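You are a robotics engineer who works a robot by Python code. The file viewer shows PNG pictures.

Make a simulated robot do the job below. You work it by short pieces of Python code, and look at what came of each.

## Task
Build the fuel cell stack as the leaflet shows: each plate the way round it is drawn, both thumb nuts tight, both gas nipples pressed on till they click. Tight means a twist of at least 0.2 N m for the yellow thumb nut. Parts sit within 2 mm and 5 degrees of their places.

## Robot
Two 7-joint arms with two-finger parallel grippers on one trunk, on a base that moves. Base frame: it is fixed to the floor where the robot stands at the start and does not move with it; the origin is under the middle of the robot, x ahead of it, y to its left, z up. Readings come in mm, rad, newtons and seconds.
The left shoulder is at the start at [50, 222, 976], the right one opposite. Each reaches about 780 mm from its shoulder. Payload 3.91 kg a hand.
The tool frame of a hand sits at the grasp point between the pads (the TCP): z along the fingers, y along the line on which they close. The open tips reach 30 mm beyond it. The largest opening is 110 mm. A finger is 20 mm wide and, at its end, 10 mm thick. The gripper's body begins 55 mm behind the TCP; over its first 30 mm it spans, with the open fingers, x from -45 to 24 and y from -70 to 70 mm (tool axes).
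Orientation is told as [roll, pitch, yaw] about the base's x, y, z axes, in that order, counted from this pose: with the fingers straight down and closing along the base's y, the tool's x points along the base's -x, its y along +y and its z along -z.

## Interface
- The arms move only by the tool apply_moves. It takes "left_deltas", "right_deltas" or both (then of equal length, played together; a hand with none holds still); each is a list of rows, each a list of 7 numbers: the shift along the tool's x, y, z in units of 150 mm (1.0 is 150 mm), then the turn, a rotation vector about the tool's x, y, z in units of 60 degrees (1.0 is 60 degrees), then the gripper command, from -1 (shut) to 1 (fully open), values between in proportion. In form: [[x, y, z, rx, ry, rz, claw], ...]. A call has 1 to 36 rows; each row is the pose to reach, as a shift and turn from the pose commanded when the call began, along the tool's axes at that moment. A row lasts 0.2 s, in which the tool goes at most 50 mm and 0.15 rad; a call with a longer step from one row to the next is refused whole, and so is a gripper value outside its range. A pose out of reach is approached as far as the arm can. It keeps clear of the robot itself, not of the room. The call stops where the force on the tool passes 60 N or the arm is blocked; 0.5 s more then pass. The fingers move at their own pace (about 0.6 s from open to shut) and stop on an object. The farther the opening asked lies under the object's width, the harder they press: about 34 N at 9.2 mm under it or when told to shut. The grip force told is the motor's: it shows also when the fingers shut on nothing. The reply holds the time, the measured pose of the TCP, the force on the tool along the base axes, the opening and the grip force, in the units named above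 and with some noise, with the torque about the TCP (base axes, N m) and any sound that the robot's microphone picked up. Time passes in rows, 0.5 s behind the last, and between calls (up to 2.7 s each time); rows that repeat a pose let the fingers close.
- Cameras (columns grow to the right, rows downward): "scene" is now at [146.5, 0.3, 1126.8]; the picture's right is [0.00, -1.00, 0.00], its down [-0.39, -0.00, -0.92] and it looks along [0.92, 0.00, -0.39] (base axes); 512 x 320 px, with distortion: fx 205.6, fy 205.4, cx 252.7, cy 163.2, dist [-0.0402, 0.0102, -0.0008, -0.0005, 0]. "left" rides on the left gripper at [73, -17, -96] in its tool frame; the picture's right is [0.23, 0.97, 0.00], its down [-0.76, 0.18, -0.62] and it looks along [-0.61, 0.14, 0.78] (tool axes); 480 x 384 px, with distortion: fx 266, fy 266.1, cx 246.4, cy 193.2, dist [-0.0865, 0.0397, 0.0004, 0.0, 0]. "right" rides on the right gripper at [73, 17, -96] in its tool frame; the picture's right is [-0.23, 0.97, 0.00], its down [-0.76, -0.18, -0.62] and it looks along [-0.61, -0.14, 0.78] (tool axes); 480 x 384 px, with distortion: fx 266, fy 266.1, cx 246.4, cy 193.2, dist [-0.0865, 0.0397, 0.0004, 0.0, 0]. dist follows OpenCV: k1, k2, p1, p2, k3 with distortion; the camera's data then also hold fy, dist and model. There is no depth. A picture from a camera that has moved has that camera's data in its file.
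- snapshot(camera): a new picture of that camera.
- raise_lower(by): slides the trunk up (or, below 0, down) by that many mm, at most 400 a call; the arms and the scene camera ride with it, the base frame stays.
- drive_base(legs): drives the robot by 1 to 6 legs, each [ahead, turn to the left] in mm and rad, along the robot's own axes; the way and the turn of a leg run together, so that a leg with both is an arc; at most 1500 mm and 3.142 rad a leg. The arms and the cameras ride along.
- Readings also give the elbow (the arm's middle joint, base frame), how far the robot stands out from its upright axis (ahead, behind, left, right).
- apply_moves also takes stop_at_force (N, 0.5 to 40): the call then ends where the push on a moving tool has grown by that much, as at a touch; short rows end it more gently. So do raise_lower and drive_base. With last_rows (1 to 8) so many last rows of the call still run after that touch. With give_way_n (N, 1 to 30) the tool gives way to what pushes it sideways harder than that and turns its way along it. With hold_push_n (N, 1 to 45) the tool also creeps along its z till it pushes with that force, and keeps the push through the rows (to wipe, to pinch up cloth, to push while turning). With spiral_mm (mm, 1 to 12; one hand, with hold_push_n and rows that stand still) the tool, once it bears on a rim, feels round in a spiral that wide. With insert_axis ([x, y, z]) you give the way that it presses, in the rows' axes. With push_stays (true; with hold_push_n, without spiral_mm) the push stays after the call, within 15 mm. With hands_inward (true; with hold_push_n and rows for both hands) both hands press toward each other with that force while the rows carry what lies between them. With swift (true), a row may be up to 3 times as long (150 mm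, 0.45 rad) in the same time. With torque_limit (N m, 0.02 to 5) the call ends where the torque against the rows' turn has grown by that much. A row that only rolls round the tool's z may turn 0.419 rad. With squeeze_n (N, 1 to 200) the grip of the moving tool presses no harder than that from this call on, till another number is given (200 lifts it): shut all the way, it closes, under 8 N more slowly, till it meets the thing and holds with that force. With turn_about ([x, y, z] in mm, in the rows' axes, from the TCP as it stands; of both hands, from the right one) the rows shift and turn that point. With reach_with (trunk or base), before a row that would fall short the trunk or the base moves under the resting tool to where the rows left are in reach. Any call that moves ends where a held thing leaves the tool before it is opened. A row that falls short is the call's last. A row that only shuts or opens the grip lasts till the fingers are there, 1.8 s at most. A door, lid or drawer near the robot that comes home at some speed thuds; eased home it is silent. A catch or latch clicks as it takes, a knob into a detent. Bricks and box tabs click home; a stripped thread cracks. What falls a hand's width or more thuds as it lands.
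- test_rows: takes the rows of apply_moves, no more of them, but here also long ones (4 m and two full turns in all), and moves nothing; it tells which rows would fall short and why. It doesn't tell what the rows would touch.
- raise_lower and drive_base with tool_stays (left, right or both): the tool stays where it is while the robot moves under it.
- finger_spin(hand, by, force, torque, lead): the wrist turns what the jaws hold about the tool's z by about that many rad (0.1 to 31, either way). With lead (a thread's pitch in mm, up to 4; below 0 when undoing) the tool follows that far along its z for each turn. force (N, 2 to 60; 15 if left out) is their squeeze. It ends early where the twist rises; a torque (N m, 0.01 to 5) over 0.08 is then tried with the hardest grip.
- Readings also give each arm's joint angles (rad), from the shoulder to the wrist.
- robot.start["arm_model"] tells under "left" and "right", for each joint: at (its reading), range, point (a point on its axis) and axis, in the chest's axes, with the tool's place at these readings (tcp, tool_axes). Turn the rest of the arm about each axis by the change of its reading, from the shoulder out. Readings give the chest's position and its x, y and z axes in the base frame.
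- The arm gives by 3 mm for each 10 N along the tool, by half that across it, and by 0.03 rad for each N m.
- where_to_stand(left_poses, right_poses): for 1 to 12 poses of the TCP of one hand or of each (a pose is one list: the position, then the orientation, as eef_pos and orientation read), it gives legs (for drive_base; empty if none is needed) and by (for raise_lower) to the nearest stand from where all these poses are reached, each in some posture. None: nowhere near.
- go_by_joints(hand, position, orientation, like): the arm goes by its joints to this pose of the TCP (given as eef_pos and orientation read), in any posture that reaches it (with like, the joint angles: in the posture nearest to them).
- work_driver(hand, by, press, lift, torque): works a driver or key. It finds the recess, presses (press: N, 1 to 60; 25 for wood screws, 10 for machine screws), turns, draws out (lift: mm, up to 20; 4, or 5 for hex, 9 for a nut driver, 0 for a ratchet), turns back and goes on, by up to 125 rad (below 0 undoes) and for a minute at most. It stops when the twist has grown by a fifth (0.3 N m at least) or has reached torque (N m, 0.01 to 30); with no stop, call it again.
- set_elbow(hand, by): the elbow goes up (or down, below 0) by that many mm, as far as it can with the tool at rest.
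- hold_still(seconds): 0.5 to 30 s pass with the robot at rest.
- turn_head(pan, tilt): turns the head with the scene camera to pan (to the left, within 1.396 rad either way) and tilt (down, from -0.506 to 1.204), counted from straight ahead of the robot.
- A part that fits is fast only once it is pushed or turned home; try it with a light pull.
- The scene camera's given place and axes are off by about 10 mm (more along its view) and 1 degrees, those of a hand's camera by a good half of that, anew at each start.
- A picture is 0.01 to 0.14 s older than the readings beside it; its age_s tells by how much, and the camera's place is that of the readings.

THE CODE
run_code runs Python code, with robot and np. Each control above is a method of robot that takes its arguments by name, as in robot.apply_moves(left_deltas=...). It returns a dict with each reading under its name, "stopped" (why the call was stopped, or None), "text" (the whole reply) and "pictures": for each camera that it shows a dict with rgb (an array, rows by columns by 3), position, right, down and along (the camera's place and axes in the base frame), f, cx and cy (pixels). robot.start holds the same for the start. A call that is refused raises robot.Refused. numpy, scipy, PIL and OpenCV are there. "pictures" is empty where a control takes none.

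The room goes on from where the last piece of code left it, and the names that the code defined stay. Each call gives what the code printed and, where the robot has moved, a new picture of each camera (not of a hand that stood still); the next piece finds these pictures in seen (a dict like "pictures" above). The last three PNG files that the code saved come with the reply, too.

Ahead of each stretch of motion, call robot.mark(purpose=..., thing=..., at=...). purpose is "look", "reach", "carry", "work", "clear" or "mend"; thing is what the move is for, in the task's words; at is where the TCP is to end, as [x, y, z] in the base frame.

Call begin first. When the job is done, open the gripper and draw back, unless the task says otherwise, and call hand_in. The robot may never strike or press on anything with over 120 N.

Request:
begin()

```text
The code runs in /workdir/runs/start0.
time: 0.0
left_eef_pos: [367.6, 164.7, 1051.2]
left_orientation: [0.0, -0.001, -0.002]
left_ft_force: [-0.4, 0.4, -0.2]
left_torque: [-0.02, 0.0, 0.01]
left_width: 110.2
left_gripper_force: 0.1
left_joint angles: [2.138, 0.684, -1.398, 1.693, -1.023, 2.011, -1.967]
left_elbow: [253.2, 392.0, 1108.9]
right_eef_pos: [316.5, -125.9, 1034.6]
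right_orientation: [0.0, -0.001, 0.001]
right_ft_force: [-0.3, 0.1, -0.5]
right_torque: [0.01, 0.02, -0.04]
right_width: 110.0
right_gripper_force: 0.0
right_joint angles: [2.018, 0.616, -1.197, 1.88, -0.977, 2.011, -1.669]
right_elbow: [273.4, -378.9, 1093.7]
trunk travel left (down, up): [-218.0, 264.0]
robot x, y, heading: [1.2, 3.7, -0.0]
stands out: [413.0, 293.0, 461.0, 446.0]
chest position: [-0.3, -0.2, 975.3]
chest axes: [[1.0, 0.0, 0.0], [0.0, 1.0, 0.0], [0.0, 0.0, 1.0]]
head pan, tilt: [0.003, 0.401]
at 0 s; pictures: scene, right, left
```

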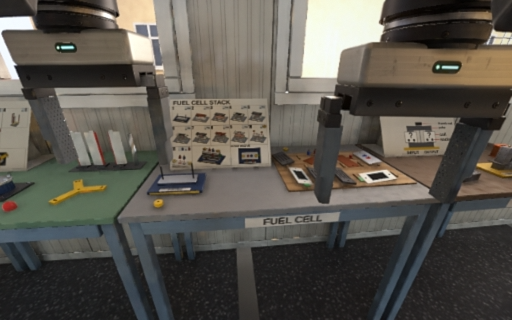

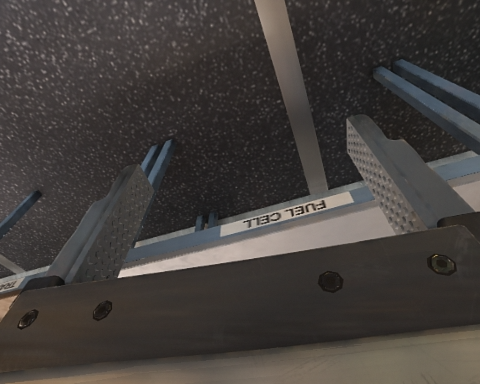

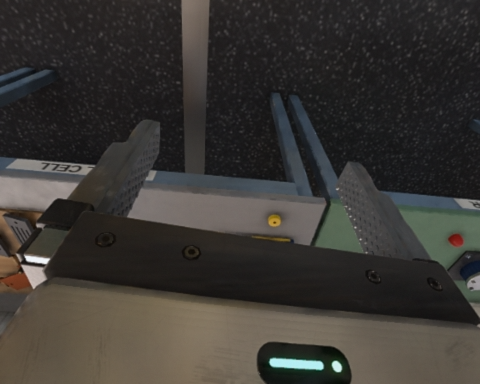

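```python
from PIL import Image
import cv2
print(robot.start.keys())
print(robot.start['arm_model'])
p=robot.start['pictures']['scene']
print({k:v for k,v in p.items() if k!='rgb'})
def zoom(p,box,s,name):
    rgb=p['rgb'] if isinstance(p,dict) else p
    im=Image.fromarray(np.asarray(rgb).astype(np.uint8)).crop(box)
    im=im.resize((im.width*s,im.height*s),Image.BICUBIC); im.save(name)
zoom(p,(130,85,290,215),6,'a.png')
zoom(p,(260,120,430,220),6,'b.png')
print([m for m in dir(robot) if not m.startswith('_')])
```

```text
dict_keys(['stopped', 'text', 'time', 'left_eef_pos', 'left_orientation', 'left_ft_force', 'left_torque', 'left_width', 'left_gripper_force', 'left_joint angles', 'left_elbow', 'right_eef_pos', 'right_orientation', 'right_ft_force', 'right_torque', 'right_width', 'right_gripper_force', 'right_joint angles', 'right_elbow', 'trunk travel left (down, up)', 'robot x, y, heading', 'stands out', 'chest position', 'chest axes', 'head pan, tilt', 'pictures', 'arm_model'])
{'left': {'at': [2.13838, 0.68504, -1.39783, 1.69332, -1.02329, 2.00992, -1.96768], 'range': [[-1.15192, 2.96706], [-0.40143, 2.56563], [-2.56563, 2.56563], [0.03491, 2.51327], [-2.86234, 2.86234], [-2.00713, 2.00713], [-3.00197, 3.00197]], 'point': [[50.0, 157.8, 0.0], [50.0, 222.2, 0.0], [108.3, 278.7, 37.2], [253.0, 395.3, 133.5], [299.3, 329.0, 182.2], [367.8, 165.6, 265.5], [367.9, 165.6, 210.5]], 'axis': [[0.0, -1.0, 0.0], [-0.5376, 0.0, 0.8432], [-0.653, -0.6327, -0.4163], [0.6213, -0.1332, -0.7721], [-0.3499, 0.8345, -0.4256], [0.922, 0.3871, 0.001], [-0.0011, 0.0, 1.0]], 'slides': [False, False, False, False, False, False, False], 'tcp': [368.0, 165.6, 75.5], 'tool_axes': [[-1.0, -0.0006, -0.0011], [-0.0006, 1.0, 0.0], [0.0011, 0.0, -1.0]]}, 'right': {'at': [2.0169, 0.61523, -1.19817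, 1.87937, -0.97738, 2.00992, -1.66871], 'range': [[-1.15192, 2.96706], [-0.40143, 2.56563], [-2.56563, 2.56563], [0.03491, 2.51327], [-2.86234, 2.86234], [-2.00713, 2.00713], [-3.00197, 3.00197]], 'point': [[50.0, -157.8, 0.0], [50.0, -222.2, 0.0], [115.8, -273.8, 31.5], [275.8, -378.8, 116.1], [300.0, -302.2, 165.5], [317.3, -126.0, 249.2], [317.4, -125.9, 194.2]], 'axis': [[0.0, -1.0, 0.0], [0.4315, 0.0, -0.9021], [0.7367, -0.5772, 0.3524], [-0.5915, -0.2974, 0.7495], [0.0886, 0.8999, 0.4269], [-0.9952, 0.0981, -0.0004], [0.0006, 0.0019, -1.0]], 'slides': [False, False, False, False, False, False, False], 'tcp': [317.4, -125.6, 59.2], 'tool_axes': [[-1.0, 0.0003, -0.0006], [0.0003, 1.0, 0.0019], [0.0006, 0.0019, -1.0]]}}
{'position': array([1.4650e+02, 3.0000e-01, 1.1268e+03]), 'right': array([ 0.0028, -1.    ,  0.    ]), 'down': array([-0.3909, -0.0011, -0.9204]), 'along': array([ 0.9204,  0.0026, -0.3909]), 'f': 205.6, 'cx': 252.7, 'cy': 163.2, 'fy': 205.4, 'dist': array([-0.0402,  0.0102, -0.0008, -0.0005,  0.    ]), 'model': 'radial', 'age_s': 0.103}
['Refused', 'start']
at 0 s; pictures: a.png, b.png
```

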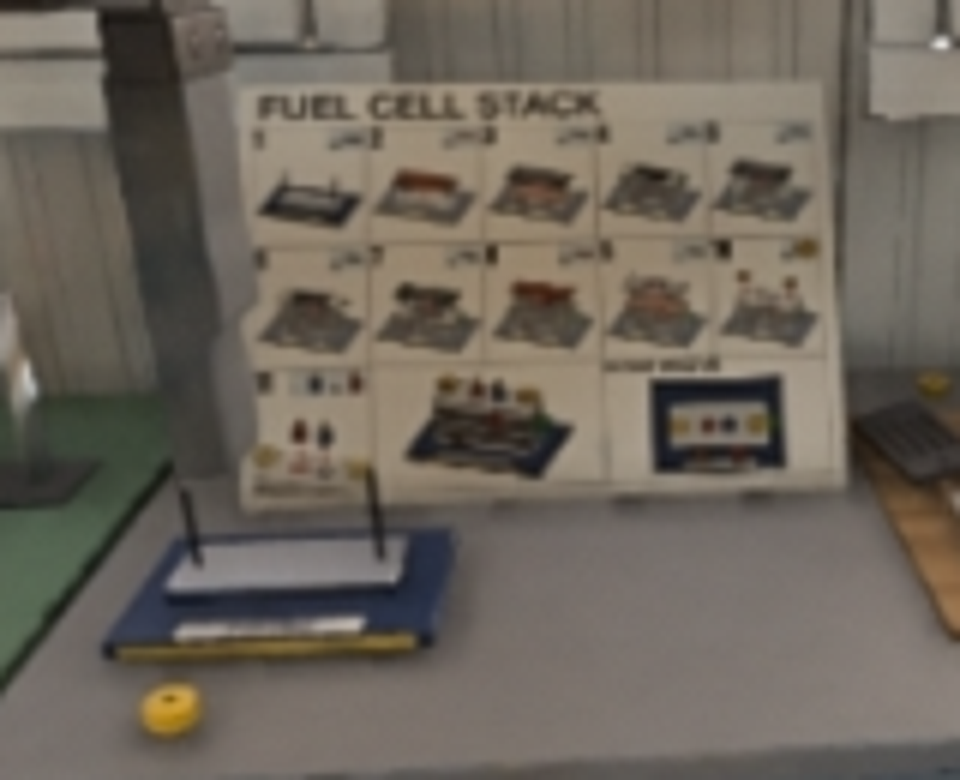

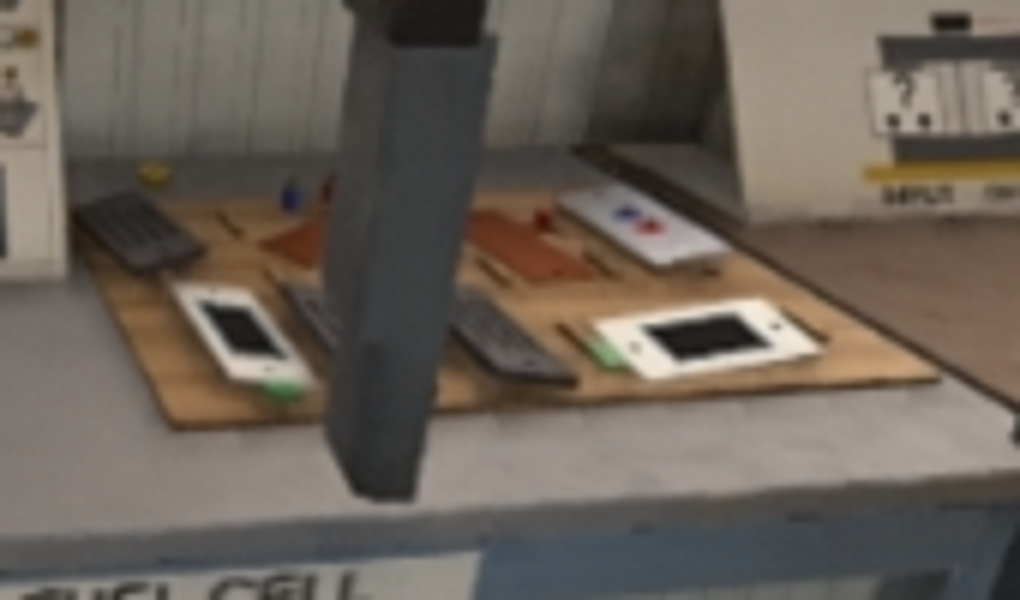

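```python
from scipy.spatial.transform import Rotation as Rot
def Kd(p):
    return np.array([[p['f'],0,p['cx']],[0,p.get('fy',p['f']),p['cy']],[0,0,1.]]),np.array(p['dist'],float)
def CR(p): return np.array([p['right'],p['down'],p['along']],float).T
def ray(p,uv):
    K,d=Kd(p)
    n=cv2.undistortPointsIter(np.array(uv,float).reshape(1,1,2),K,d,None,None,(3,50,1e-9)).ravel()
    v=CR(p)@np.array([n[0],n[1],1]); return np.array(p['position'],float),v/np.linalg.norm(v)
def onz(p,uv,z):
    o,v=ray(p,uv); return o+v*(z-o[2])/v[2]
def tri(*obs):
    A=np.zeros((3,3));b=np.zeros(3);rs=[]
    for p,uv in obs:
        o,v=ray(p,uv);M=np.eye(3)-np.outer(v,v);A+=M;b+=M@o;rs.append((o,M))
    x=np.linalg.solve(A,b)
    return x,[round(float(np.linalg.norm(M@(x-o))),1) for o,M in rs]
def proj(p,X):
    K,d=Kd(p);X=np.array(X,float).reshape(-1,3)
    c=(X-np.array(p['position']))@CR(p)
    return cv2.projectPoints(c,np.zeros(3),np.zeros(3),K,d)[0].reshape(-1,2)
np.set_printoptions(precision=3,suppress=True,linewidth=150)
P0=robot.start['pictures']
print(tri((P0['scene'],(158.5,203)),(P0['left'],(274,220))))
print(tri((P0['scene'],(118,219)),(P0['left'],(328,199))))
print(tri((P0['scene'],(340,213)),(P0['right'],(221,236))))
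print(tri((P0['scene'],(245,219)),(P0['right'],(354,203))))
for z in (740,760,780):
  print(z)
  for uv in [(118,219),(440,199),(160,163),(355,145),(147,194),(202,193),(205,174),(171,170),(271,166),(288,191),(417,183),(272,152),(286,149)]:
    print(uv,onz(P0['scene'],uv,z))
```

```text
(array([621.54 , 270.267, 799.713]), [7.4, 7.4])
(array([551.818, 345.395, 799.381]), [8.0, 8.0])
(array([ 620.048, -245.217,  772.485]), [0.9, 0.9])
(array([611.614,  21.006, 755.812]), [3.9, 3.9])
740
(118, 219) [631.705 401.032 740.   ]
(440, 199) [ 738.654 -650.322  740.   ]
(160, 163) [1058.052  453.113  740.   ]
(355, 145) [1345.251 -626.321  740.   ]
(147, 194) [773.124 380.754 740.   ]
(202, 193) [782.255 184.363 740.   ]
(205, 174) [937.93  207.156 740.   ]
(171, 170) [977.775 369.237 740.   ]
(271, 166) [1024.023  -82.596  740.   ]
(288, 191) [ 797.302 -126.931  740.   ]
(417, 183) [ 855.391 -654.39   740.   ]
(272, 152) [1215.953 -103.312  740.   ]
(286, 149) [1267.031 -188.264  740.   ]
760
(118, 219) [606.617 380.312 760.   ]
(440, 199) [ 708.036 -616.681  760.   ]
(160, 163) [1010.919  429.699  760.   ]
(355, 145) [1283.268 -593.921  760.   ]
(147, 194) [740.724 361.082 760.   ]
(202, 193) [749.382 174.846 760.   ]
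(205, 174) [897.008 196.46  760.   ]
(171, 170) [934.793 350.161 760.   ]
(271, 166) [978.65  -78.309 760.   ]
(288, 191) [ 763.651 -120.352  760.   ]
(417, 183) [ 818.737 -620.538  760.   ]
(272, 152) [1160.655  -97.955  760.   ]
(286, 149) [1209.092 -178.514  760.   ]
780
(118, 219) [581.529 359.592 780.   ]
(440, 199) [ 677.418 -583.04   780.   ]
(160, 163) [963.786 406.286 780.   ]
(355, 145) [1221.285 -561.521  780.   ]
(147, 194) [708.323 341.411 780.   ]
(202, 193) [716.51  165.329 780.   ]
(205, 174) [856.086 185.764 780.   ]
(171, 170) [891.81  331.084 780.   ]
(271, 166) [933.276 -74.023 780.   ]
(288, 191) [ 730.001 -113.774  780.   ]
(417, 183) [ 782.083 -586.687  780.   ]
(272, 152) [1105.358  -92.597  780.   ]
(286, 149) [1151.154 -168.764  780.   ]
at 0 s; pictures: none, as the robot has not moved
```

```python
S=P0['scene']
pts={'d1':(283.3,158.7),'m1':(300,175),'d2':(320,176),'d3':(345,176.7),'m2':(377.5,176.3),'c1':(318,160),'c2':(348,160.8),'top':(366.7,157),'nut2':(285.3,149.2),'blue':(308.3,153),'fix':(178,178.5),'nut1':(158.5,203)}
W={k:onz(S,v,800) for k,v in pts.items()}
for k in W: print(k,W[k])
def P(k,yaw=0.1,pitch=0,z=810): return [W[k][0],W[k][1],z,0,pitch,yaw]
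for ks in (['d1','m1','m2','top','fix'],['d1','m1','m2','c2','fix'],['m1','m2','fix'],['nut2','fix']):
    try:
        r=robot.where_to_stand(right_poses=[P(k) for k in ks]); print(ks,r['text'])
    except Exception as e: print(e)
# average several stills for a cleaner picture
def avg(cam,n=8):
    ps=[robot.snapshot(camera=cam)['pictures'][cam] for i in range(n)]
    p=dict(ps[-1]); p['rgb']=np.mean([q['rgb'].astype(float) for q in ps],0)
    for k in ('position','right','down','along'): p[k]=np.mean([q[k] for q in ps],0)
    return p
r=robot.snapshot(camera='scene'); print(r['text'])
```

```text
d1 [ 965.751 -128.727  800.   ]
m1 [ 807.908 -167.638  800.   ]
d2 [ 799.79 -237.5   800.  ]
d3 [ 793.991 -325.273  800.   ]
m2 [ 796.605 -444.627  800.   ]
c1 [ 951.3   -274.287  800.   ]
c2 [ 942.627 -399.475  800.   ]
top [ 987.169 -502.806  800.   ]
nut2 [1090.229 -155.174  800.   ]
blue [1037.222 -254.127  800.   ]
fix [778.948 261.541 800.   ]
nut1 [628.631 266.236 800.   ]
['d1', 'm1', 'm2', 'top', 'fix'] legs: [[0.0, -0.166], [456.2, 0.0], [0.0, 0.689]]
by: 0.0
['d1', 'm1', 'm2', 'c2', 'fix'] legs: [[375.0, 0.0], [0.0, 0.524]]
by: 0.0
['m1', 'm2', 'fix'] legs: [[0.0, 0.197], [382.4, 0.0], [0.0, 0.326]]
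by: 0.0
['nut2', 'fix'] legs: [[450.0, 0.0], [0.0, 0.524]]
by: 0.0
taken
at 0 s; pictures: scene
```

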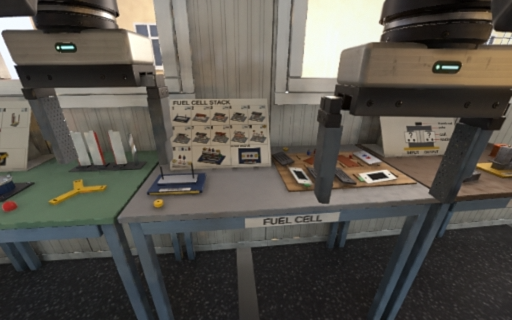

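```python
robot.mark(purpose='look',thing='room between the robot and the table',at=[316.5,-125.9,1034.6])
r=robot.turn_head(pan=0,tilt=1.2); print(r['text'])
```

```text
time: 1.5
left_eef_pos: [367.6, 164.7, 1051.2]
left_orientation: [0.0, -0.001, -0.002]
left_ft_force: [0.4, 0.7, 0.0]
left_torque: [0.0, 0.01, 0.01]
left_width: 110.2
left_gripper_force: 0.0
left_joint angles: [2.138, 0.684, -1.398, 1.693, -1.023, 2.011, -1.967]
left_elbow: [253.2, 392.0, 1108.9]
right_eef_pos: [316.5, -125.9, 1034.6]
right_orientation: [0.0, -0.001, 0.001]
right_ft_force: [0.4, -0.5, -0.7]
right_torque: [0.01, 0.02, 0.01]
right_width: 110.0
right_gripper_force: 0.1
right_joint angles: [2.018, 0.616, -1.197, 1.88, -0.977, 2.011, -1.669]
right_elbow: [273.4, -378.9, 1093.7]
trunk travel left (down, up): [-218.0, 264.0]
robot x, y, heading: [1.2, 3.7, -0.0]
stands out: [413.0, 293.0, 461.0, 446.0]
chest position: [-0.3, -0.2, 975.3]
chest axes: [[1.0, 0.0, 0.0], [0.0, 1.0, 0.0], [0.0, 0.0, 1.0]]
head pan, tilt: [0.0, 1.199]
at 2 s; pictures: scene
```

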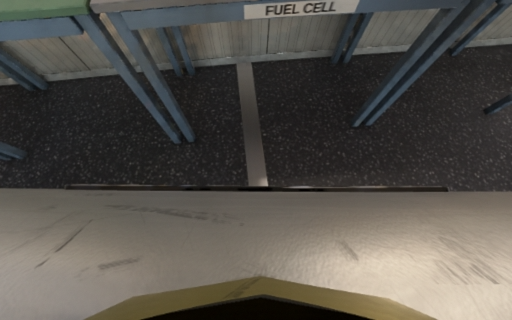

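```python
S1=seen['scene']; print(S1['position'],S1['along'])
for uv in [(191,141),(356,126),(256,185),(240,64),(100,77),(400,50),(22,156)]: print(uv,onz(S1,uv,0))
print(tri((S1,(244,5)),(S,(245,219))), tri((S1,(245,19)),(S,(246,227))),tri((S1,(354,12)),(S,(338,221))))
print(tri((S1,(94,12)),(S,(119,223))))
for z in (1000,1030,1060): print(onz(S1,(256,187),z),onz(S1,(66,186),z))
```

```text
[ 101.5   -0.  1056. ] [ 0.364  0.    -0.931]
(191, 141) [651.557 356.601   0.   ]
(356, 126) [ 753.84  -620.262    0.   ]
(256, 185) [389.809 -17.415   0.   ]
(240, 64) [1245.421   87.358    0.   ]
(100, 77) [1140.89  1035.313    0.   ]
(400, 50) [ 1397.911 -1071.599     0.   ]
(22, 156) [ 556.944 1335.14     0.   ]
(array([634.92 ,  22.624, 741.48 ]), [1.6, 1.6]) (array([657.283,  21.632, 692.919]), [1.0, 1.0]) (array([ 664.932, -266.815,  709.104]), [0.2, 0.2])
(array([601.949, 374.848, 749.875]), [2.1, 2.1])
[ 116.211   -0.92  1000.   ] [ 116.264   53.666 1000.   ]
[ 108.33    -0.427 1030.   ] [ 108.355   24.916 1030.   ]
[ 100.449    0.066 1060.   ] [ 100.445   -3.833 1060.   ]
at 2 s; pictures: none, as the robot has not moved
```

```python
robot.mark(purpose='reach',thing='the fuel cell table',at=[728,-72,1035])
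r=robot.turn_head(pan=0,tilt=0.55)
r=robot.drive_base(legs=[[400,0.104]]); print(r['text'])
S2=avg('scene')
zoom(S2,(0,0,512,320),3,'a.png')
```

```text
time: 5.3
left_eef_pos: [750.1, 224.6, 1051.6]
left_orientation: [0.0, 0.001, 0.107]
left_ft_force: [0.3, 1.2, -0.4]
left_torque: [-0.03, 0.05, -0.01]
left_width: 110.2
left_gripper_force: 0.0
left_joint angles: [2.138, 0.684, -1.398, 1.693, -1.023, 2.011, -1.969]
left_elbow: [610.1, 442.8, 1108.4]
right_eef_pos: [730.4, -70.6, 1034.9]
right_orientation: [0.002, 0.002, 0.105]
right_ft_force: [1.5, -0.3, -0.7]
right_torque: [-0.01, -0.01, 0.0]
right_width: 110.0
right_gripper_force: 0.1
right_joint angles: [2.016, 0.614, -1.199, 1.878, -0.977, 2.011, -1.669]
right_elbow: [712.2, -326.8, 1094.3]
trunk travel left (down, up): [-218.0, 264.0]
robot x, y, heading: [400.8, 18.5, 0.109]
stands out: [414.0, 293.0, 461.0, 445.0]
chest position: [401.4, 21.2, 977.4]
chest axes: [[0.9944, 0.1054, -0.0016], [-0.1054, 0.9944, -0.0001], [0.0016, 0.0003, 1.0]]
head pan, tilt: [0.0, 0.55]
at 5 s; pictures: scene, right, left, a.png
```

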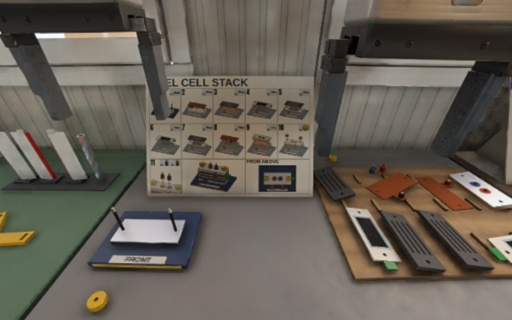

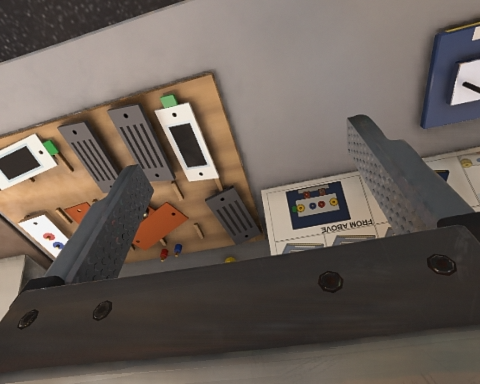

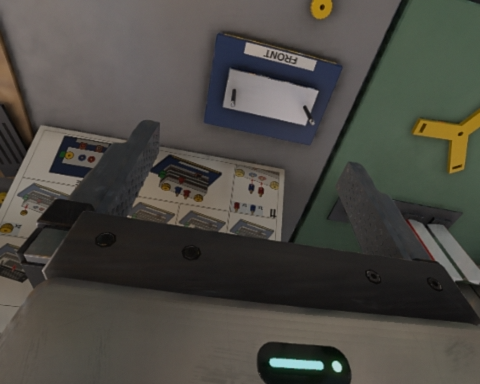

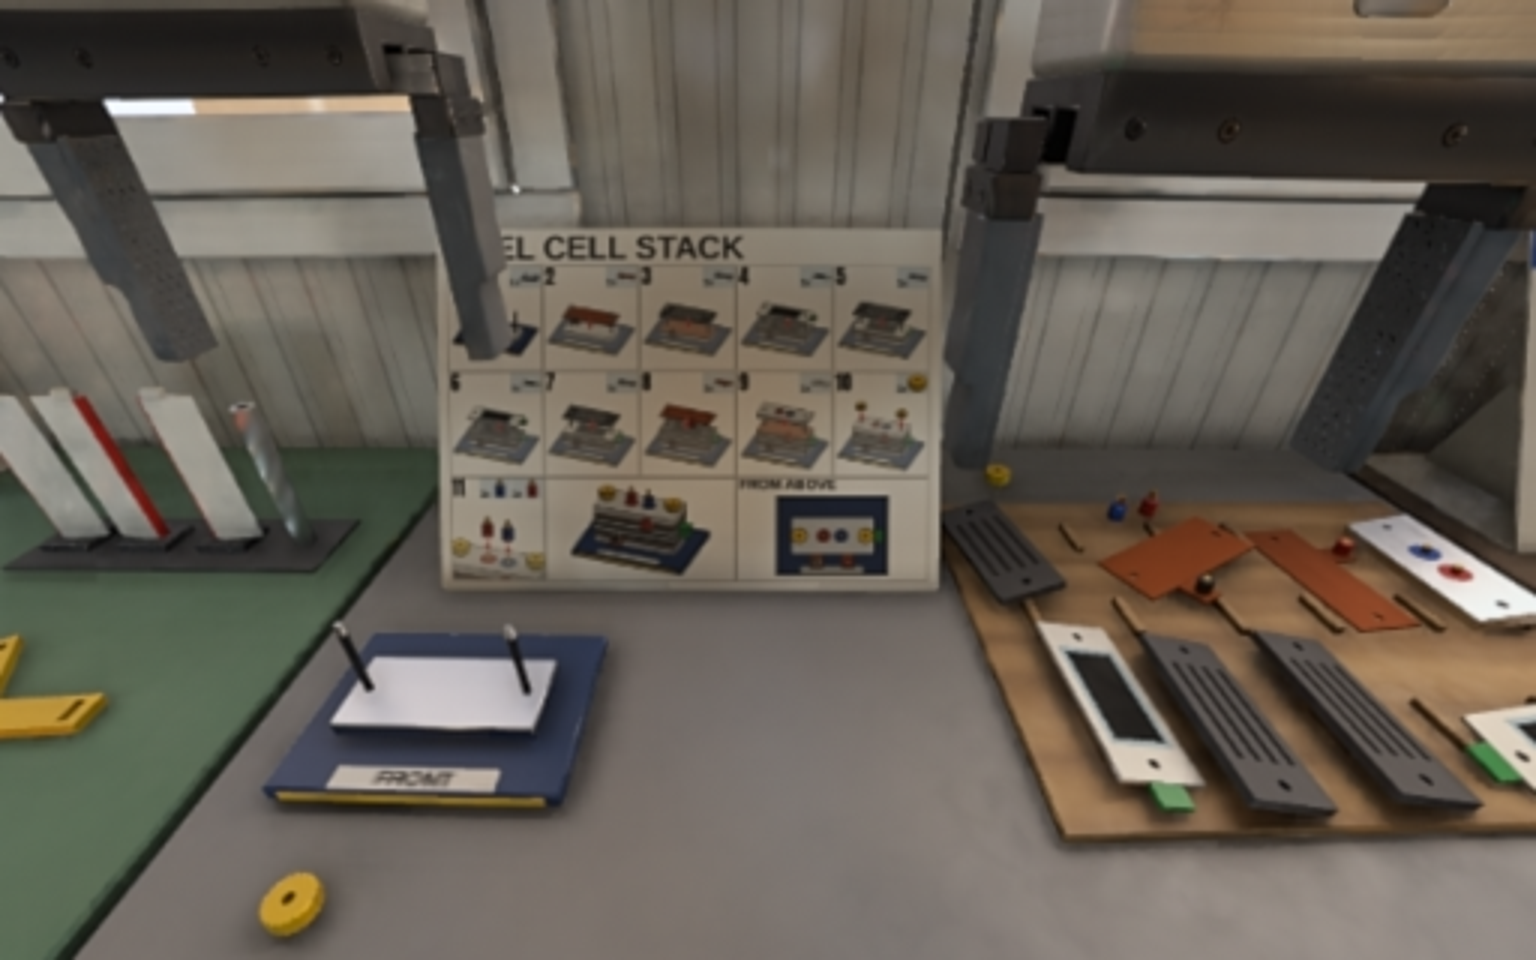

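```python
S2=avg('scene',16);L2=avg('left',12);R2=avg('right',12)
def zoom(p,box,s,name,rot=0,sharp=0,gain=1,gamma=1):
    rgb=np.asarray(p['rgb'] if isinstance(p,dict) else p).astype(np.float32)
    if sharp: rgb=rgb+sharp*(rgb-cv2.GaussianBlur(rgb,(0,0),1.0))
    rgb=255*np.clip(rgb*gain/255,0,1)**gamma
    c=rgb[box[1]:box[3],box[0]:box[2]]
    c=cv2.resize(c,None,fx=s,fy=s,interpolation=cv2.INTER_CUBIC)
    im=Image.fromarray(np.clip(c,0,255).astype(np.uint8))
    if rot: im=im.rotate(rot,expand=True)
    im.save(name)
zoom(S2,(145,80,320,200),8,'a.png',sharp=1.2,gain=1.5)
zoom(R2,(0,60,400,280),4,'b.png',rot=180,sharp=.5,gain=1.2)
zoom(L2,(0,0,360,280),4,'c.png',rot=180,sharp=.8,gain=1.4)
```

```text
at 5 s; pictures: a.png, b.png, c.png
```

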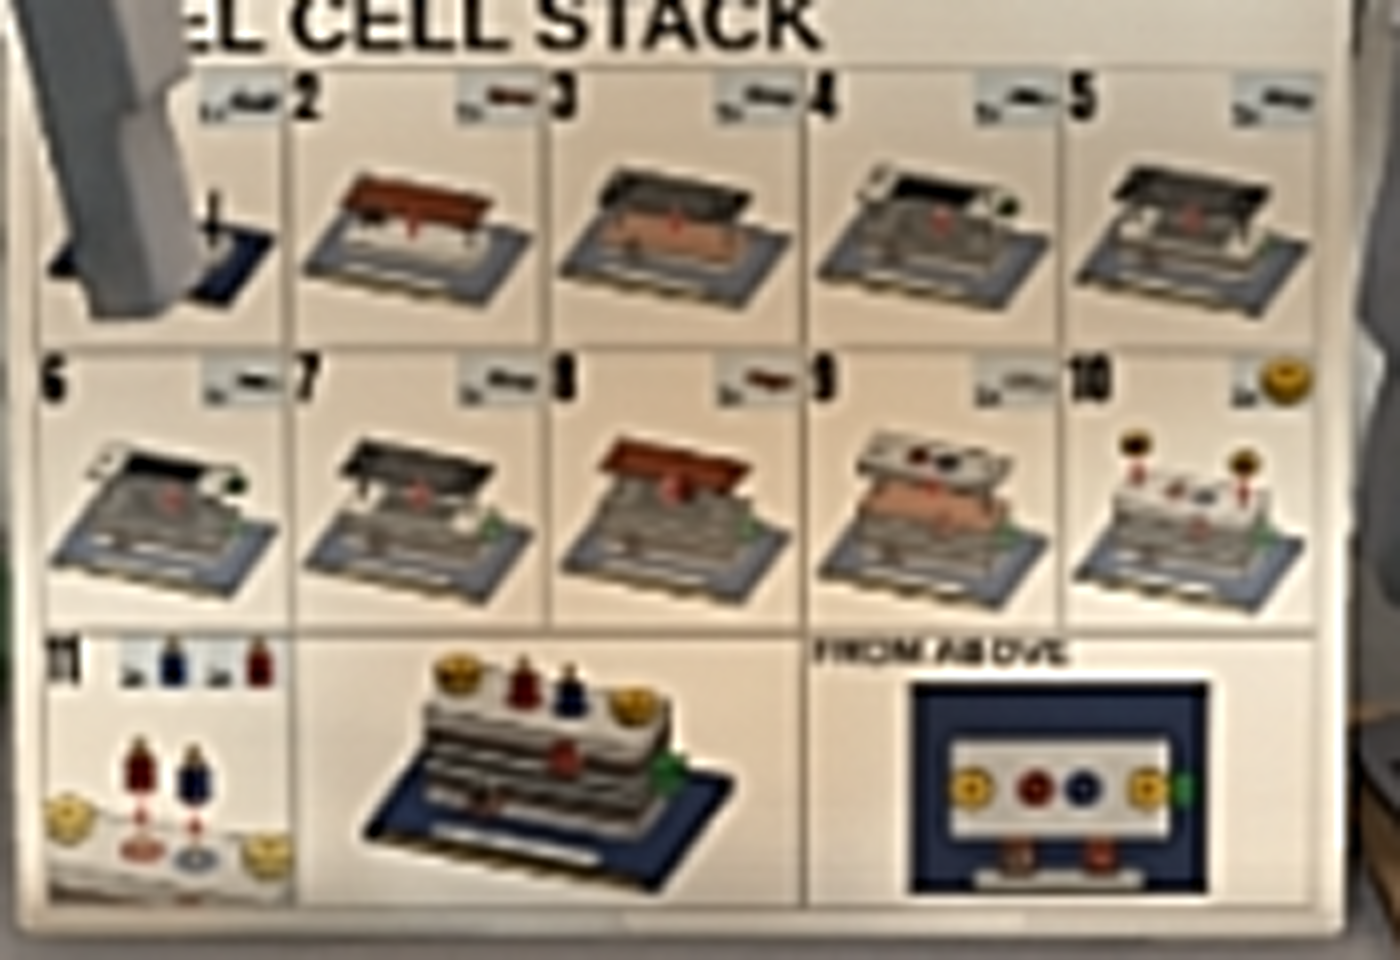

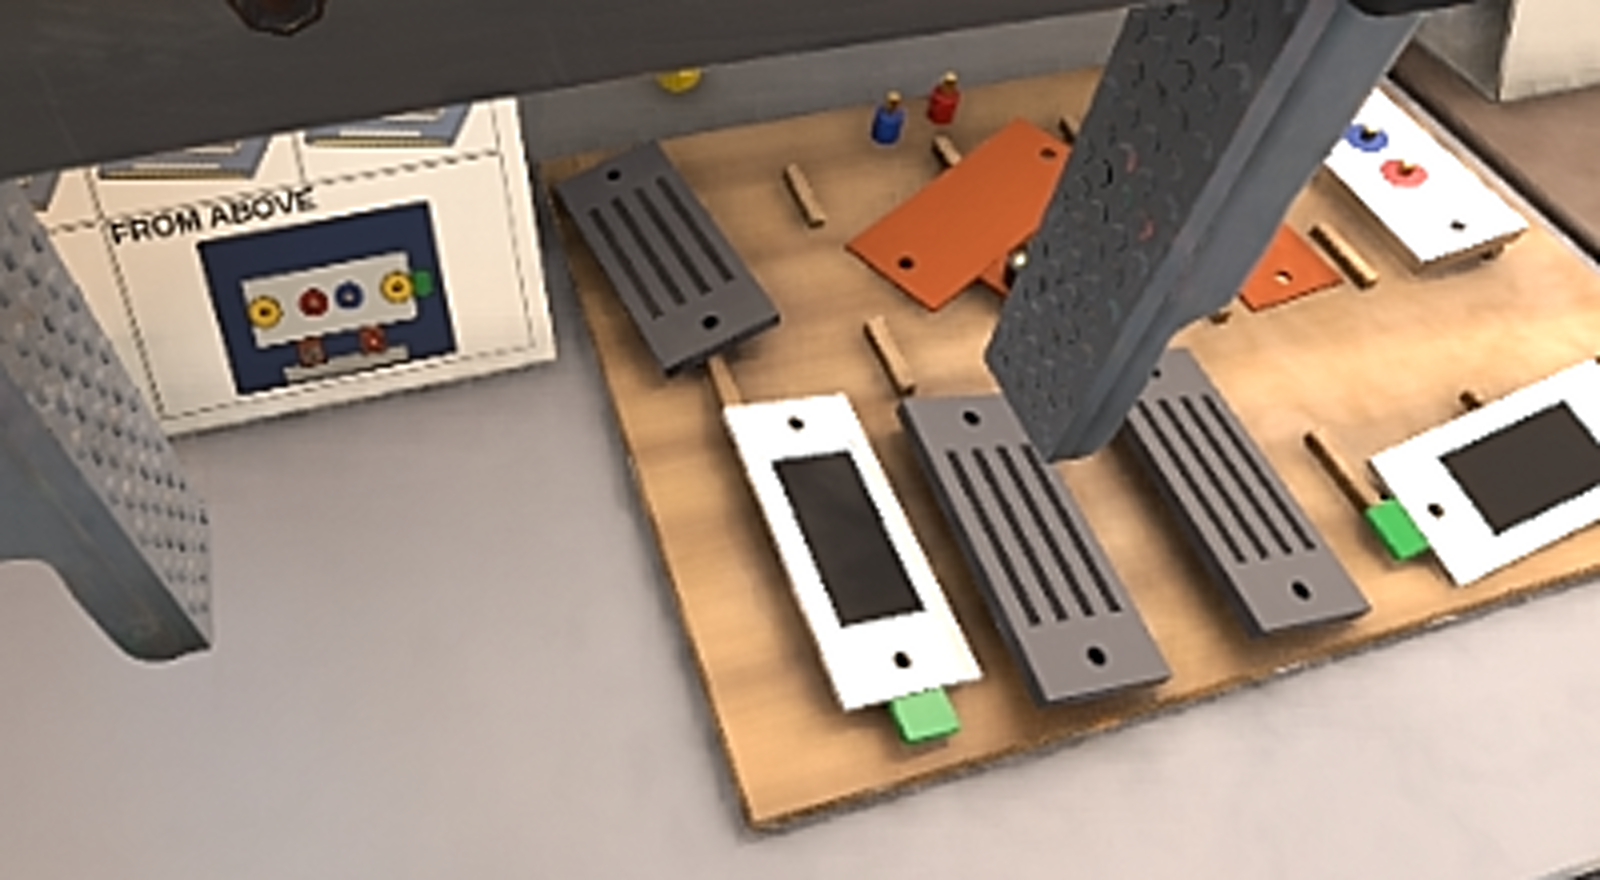

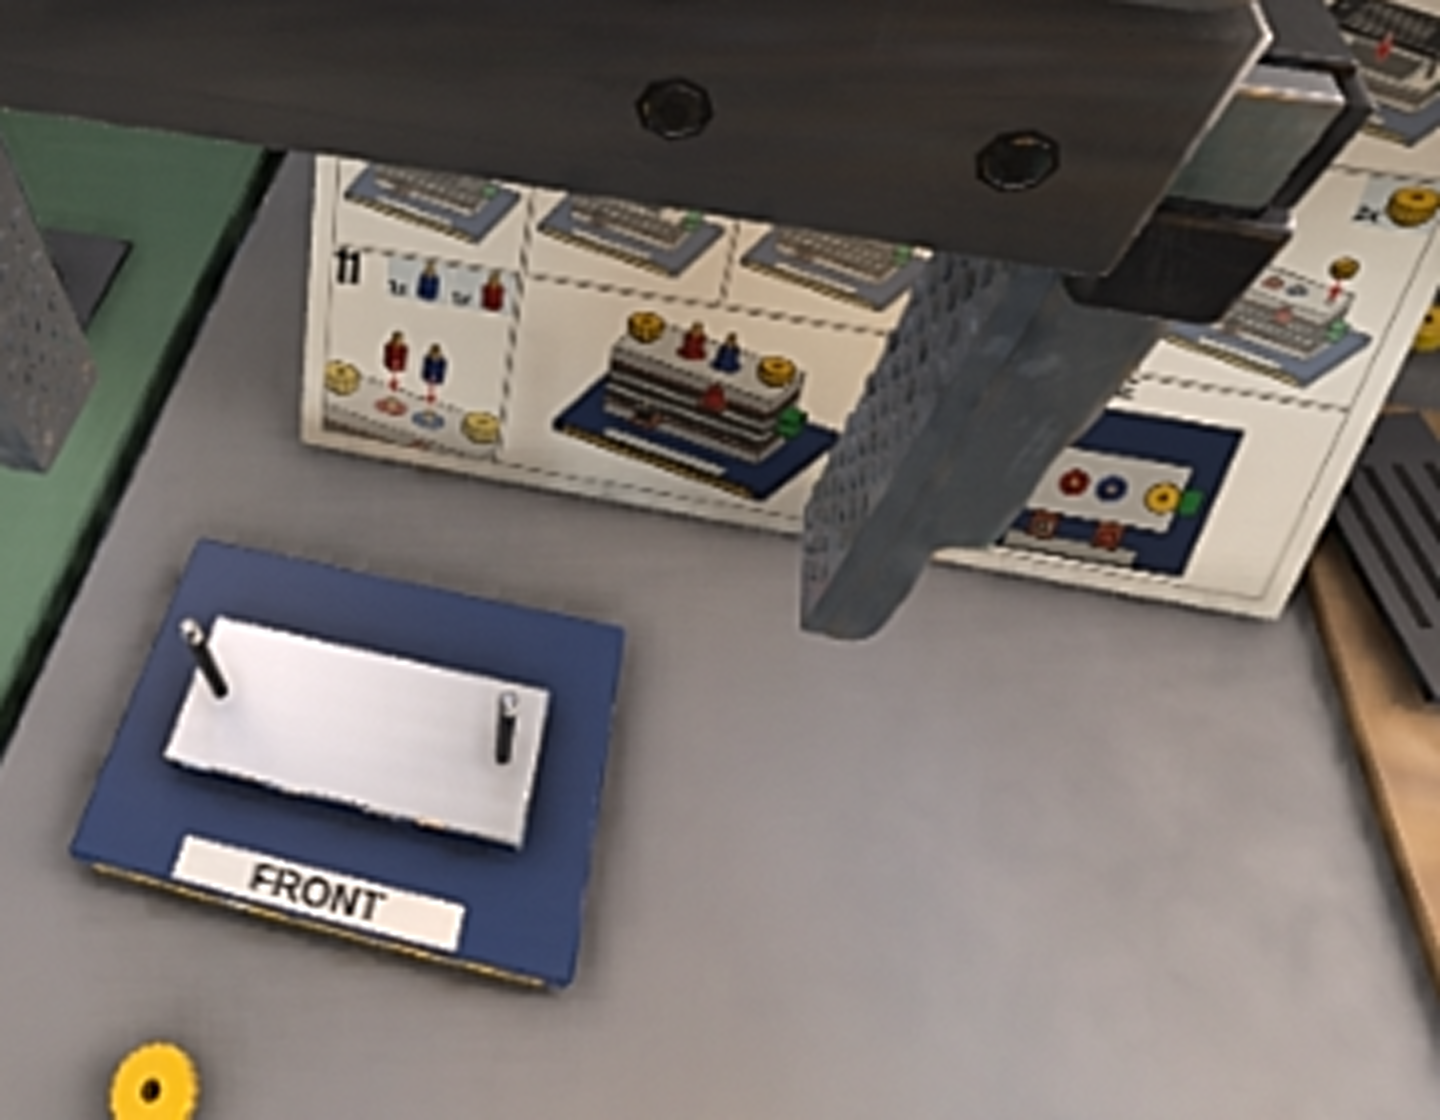

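```python
from PIL import ImageDraw
def zg(p,box,s,name,marks=None,step=10,sharp=.5,gain=1.,gamma=1.,lines=None):
    """zoom with pixel ticks; marks: list of uv"""
    rgb=np.asarray(p['rgb']).astype(np.float32)
    if sharp: rgb=rgb+sharp*(rgb-cv2.GaussianBlur(rgb,(0,0),1.0))
    rgb=255*np.clip(rgb*gain/255,0,1)**gamma
    box=[int(max(0,box[0])),int(max(0,box[1])),int(min(rgb.shape[1],box[2])),int(min(rgb.shape[0],box[3]))]
    c=cv2.resize(rgb[box[1]:box[3],box[0]:box[2]],None,fx=s,fy=s,interpolation=cv2.INTER_CUBIC)
    im=Image.fromarray(np.clip(c,0,255).astype(np.uint8));d=ImageDraw.Draw(im)
    T=lambda u,v:((u-box[0]+.5)*s,(v-box[1]+.5)*s)
    for u in range(-(-box[0]//step)*step,box[2],step):
        x=T(u,0)[0];d.line([x,0,x,6],fill='cyan');d.text((x+2,6),str(u),fill='cyan')
    for v in range(-(-box[1]//step)*step,box[3],step):
        y=T(0,v)[1];d.line([0,y,6,y],fill='cyan');d.text((8,y-5),str(v),fill='cyan')
    if marks is not None:
        for u,v in marks:
            x,y=T(u,v);d.line([x-5,y,x+5,y],fill='lime');d.line([x,y-5,x,y+5],fill='lime')
    if lines is not None:
        for L in lines: d.line([T(*q) for q in L],fill='magenta')
    if name: im.save(name)
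    return im
zg(L2,(200,0,360,150),8,'a.png')
zg(S2,(70,190,220,320),8,'b.png')
zg(S2,(305,145,512,290),7,'c.png',gain=1.3)
```

```text
at 5 s; pictures: a.png, b.png, c.png
```

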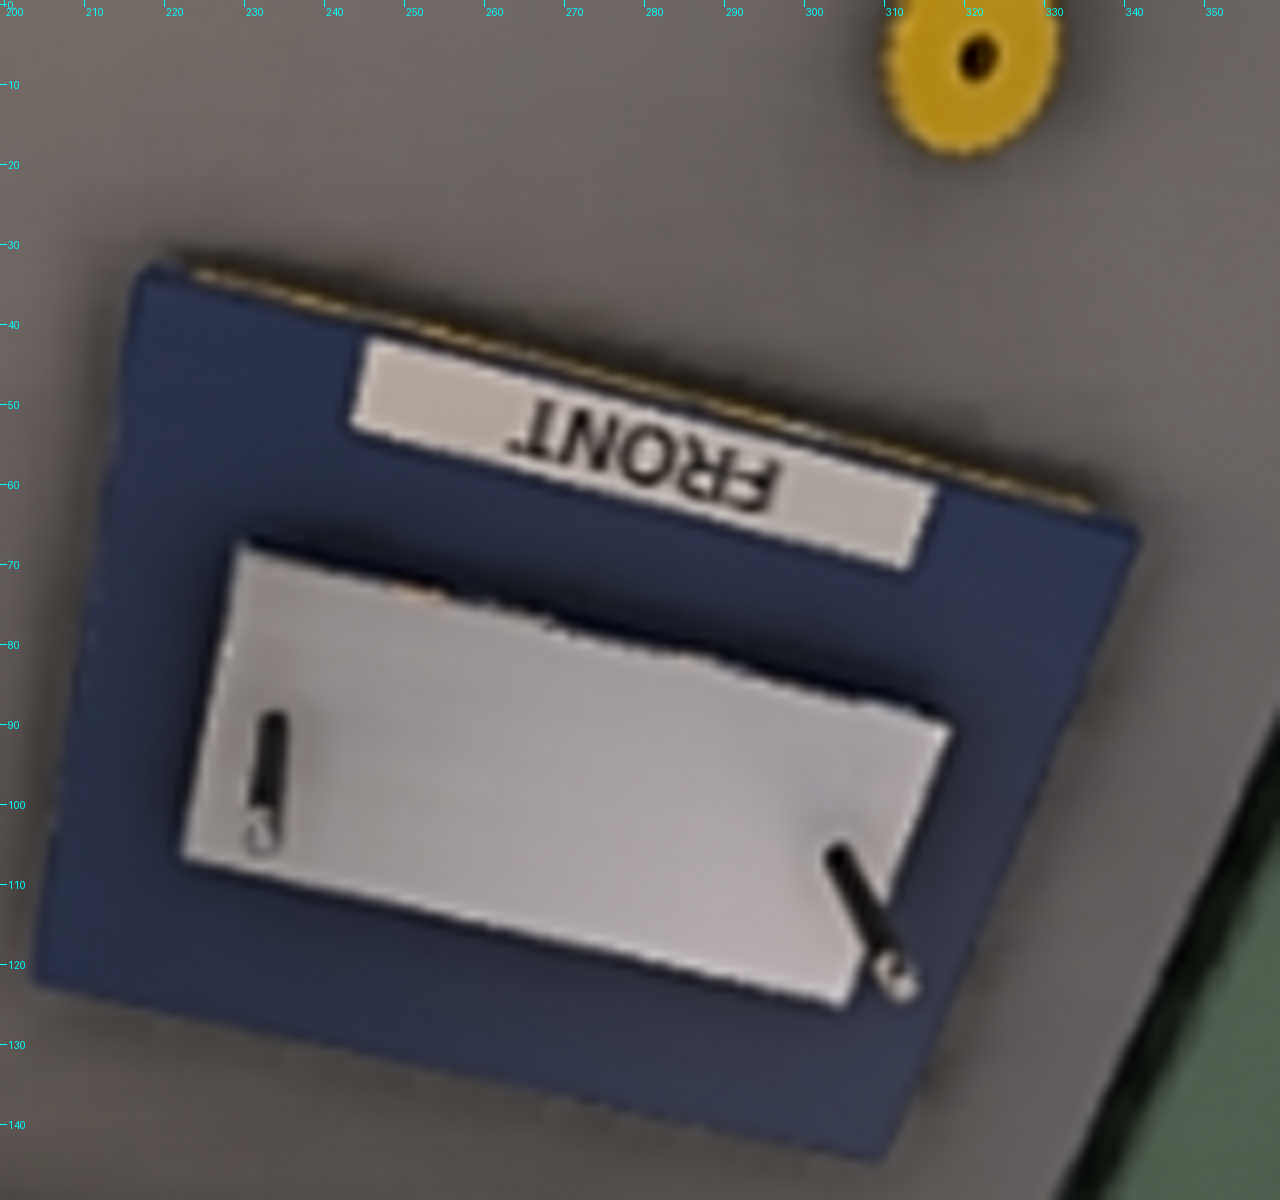

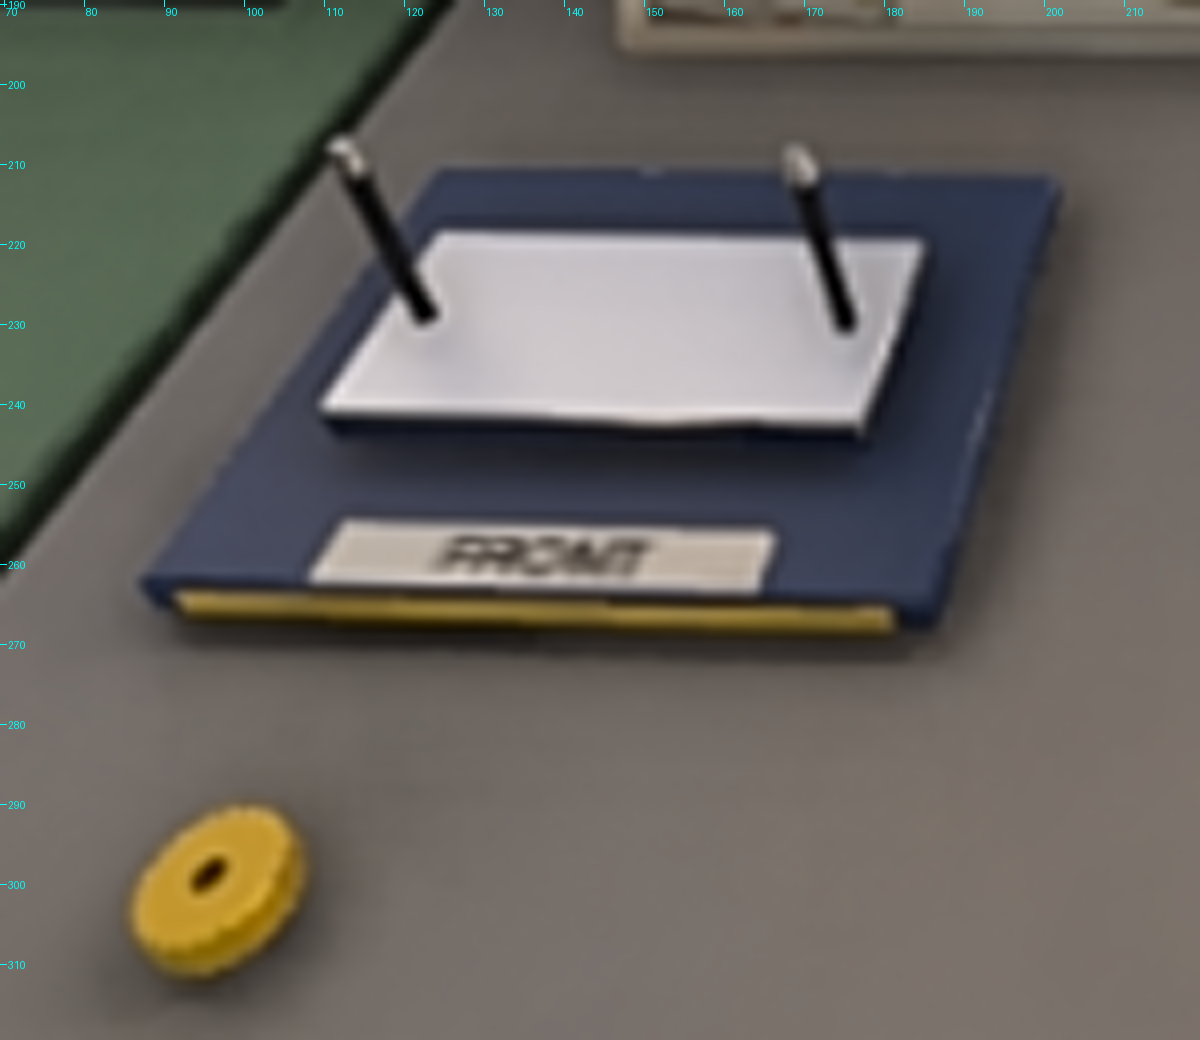

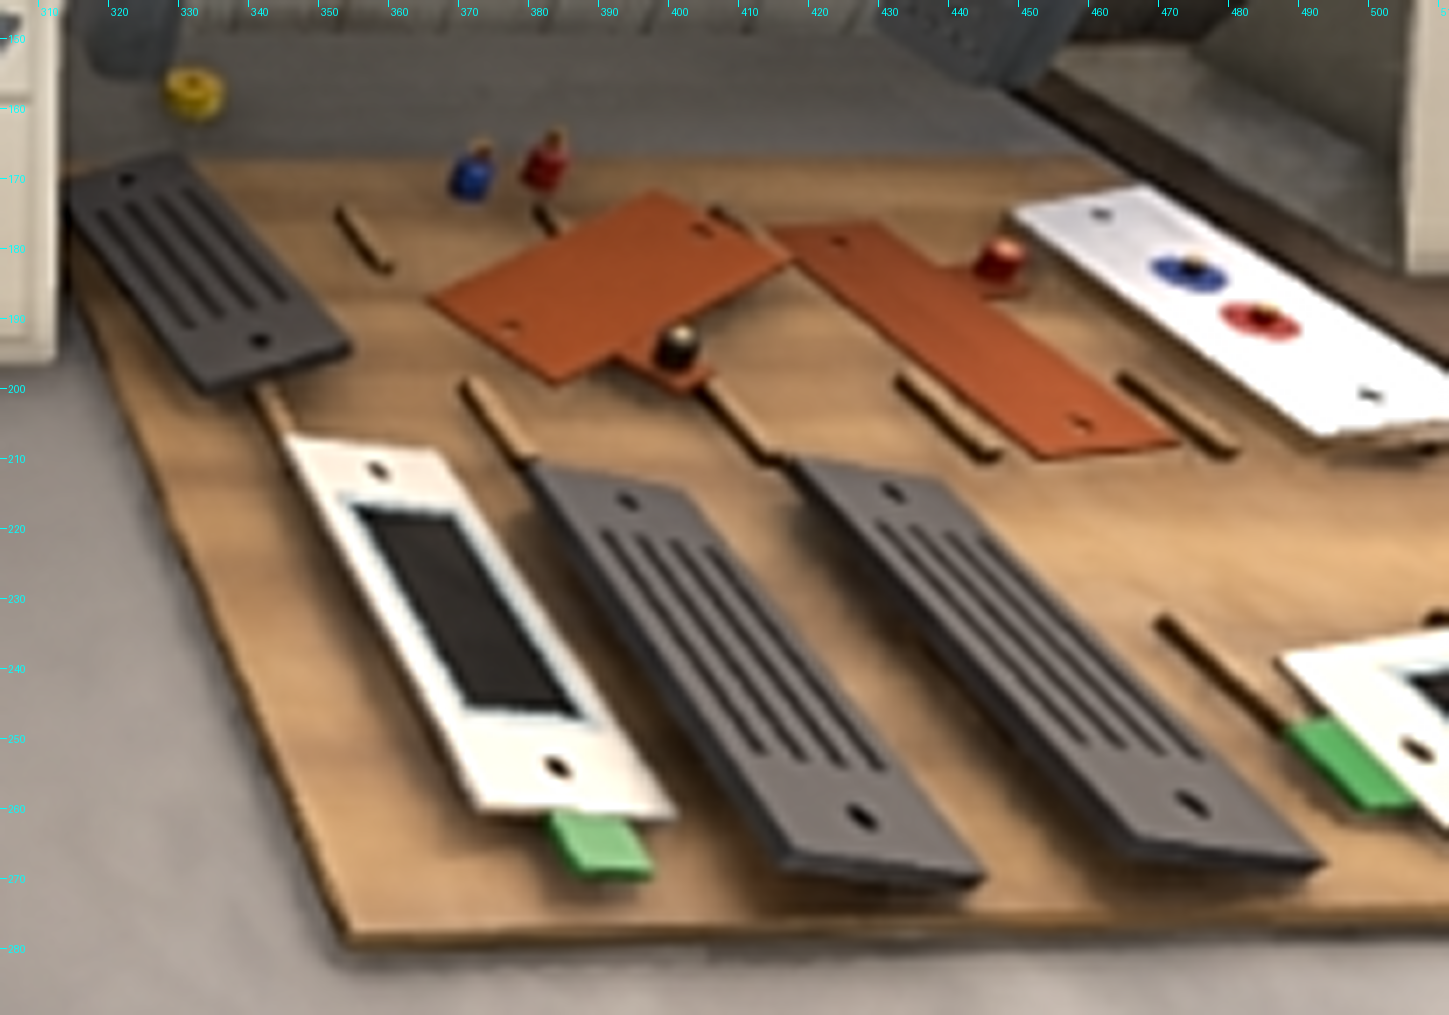

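```python
zg(R2,(0,60,280,275),5,'a.png',gain=1.1)
zg(R2,(400,10,480,140),6,'b.png',gain=1.1)
```

```text
at 5 s; pictures: a.png, b.png
```

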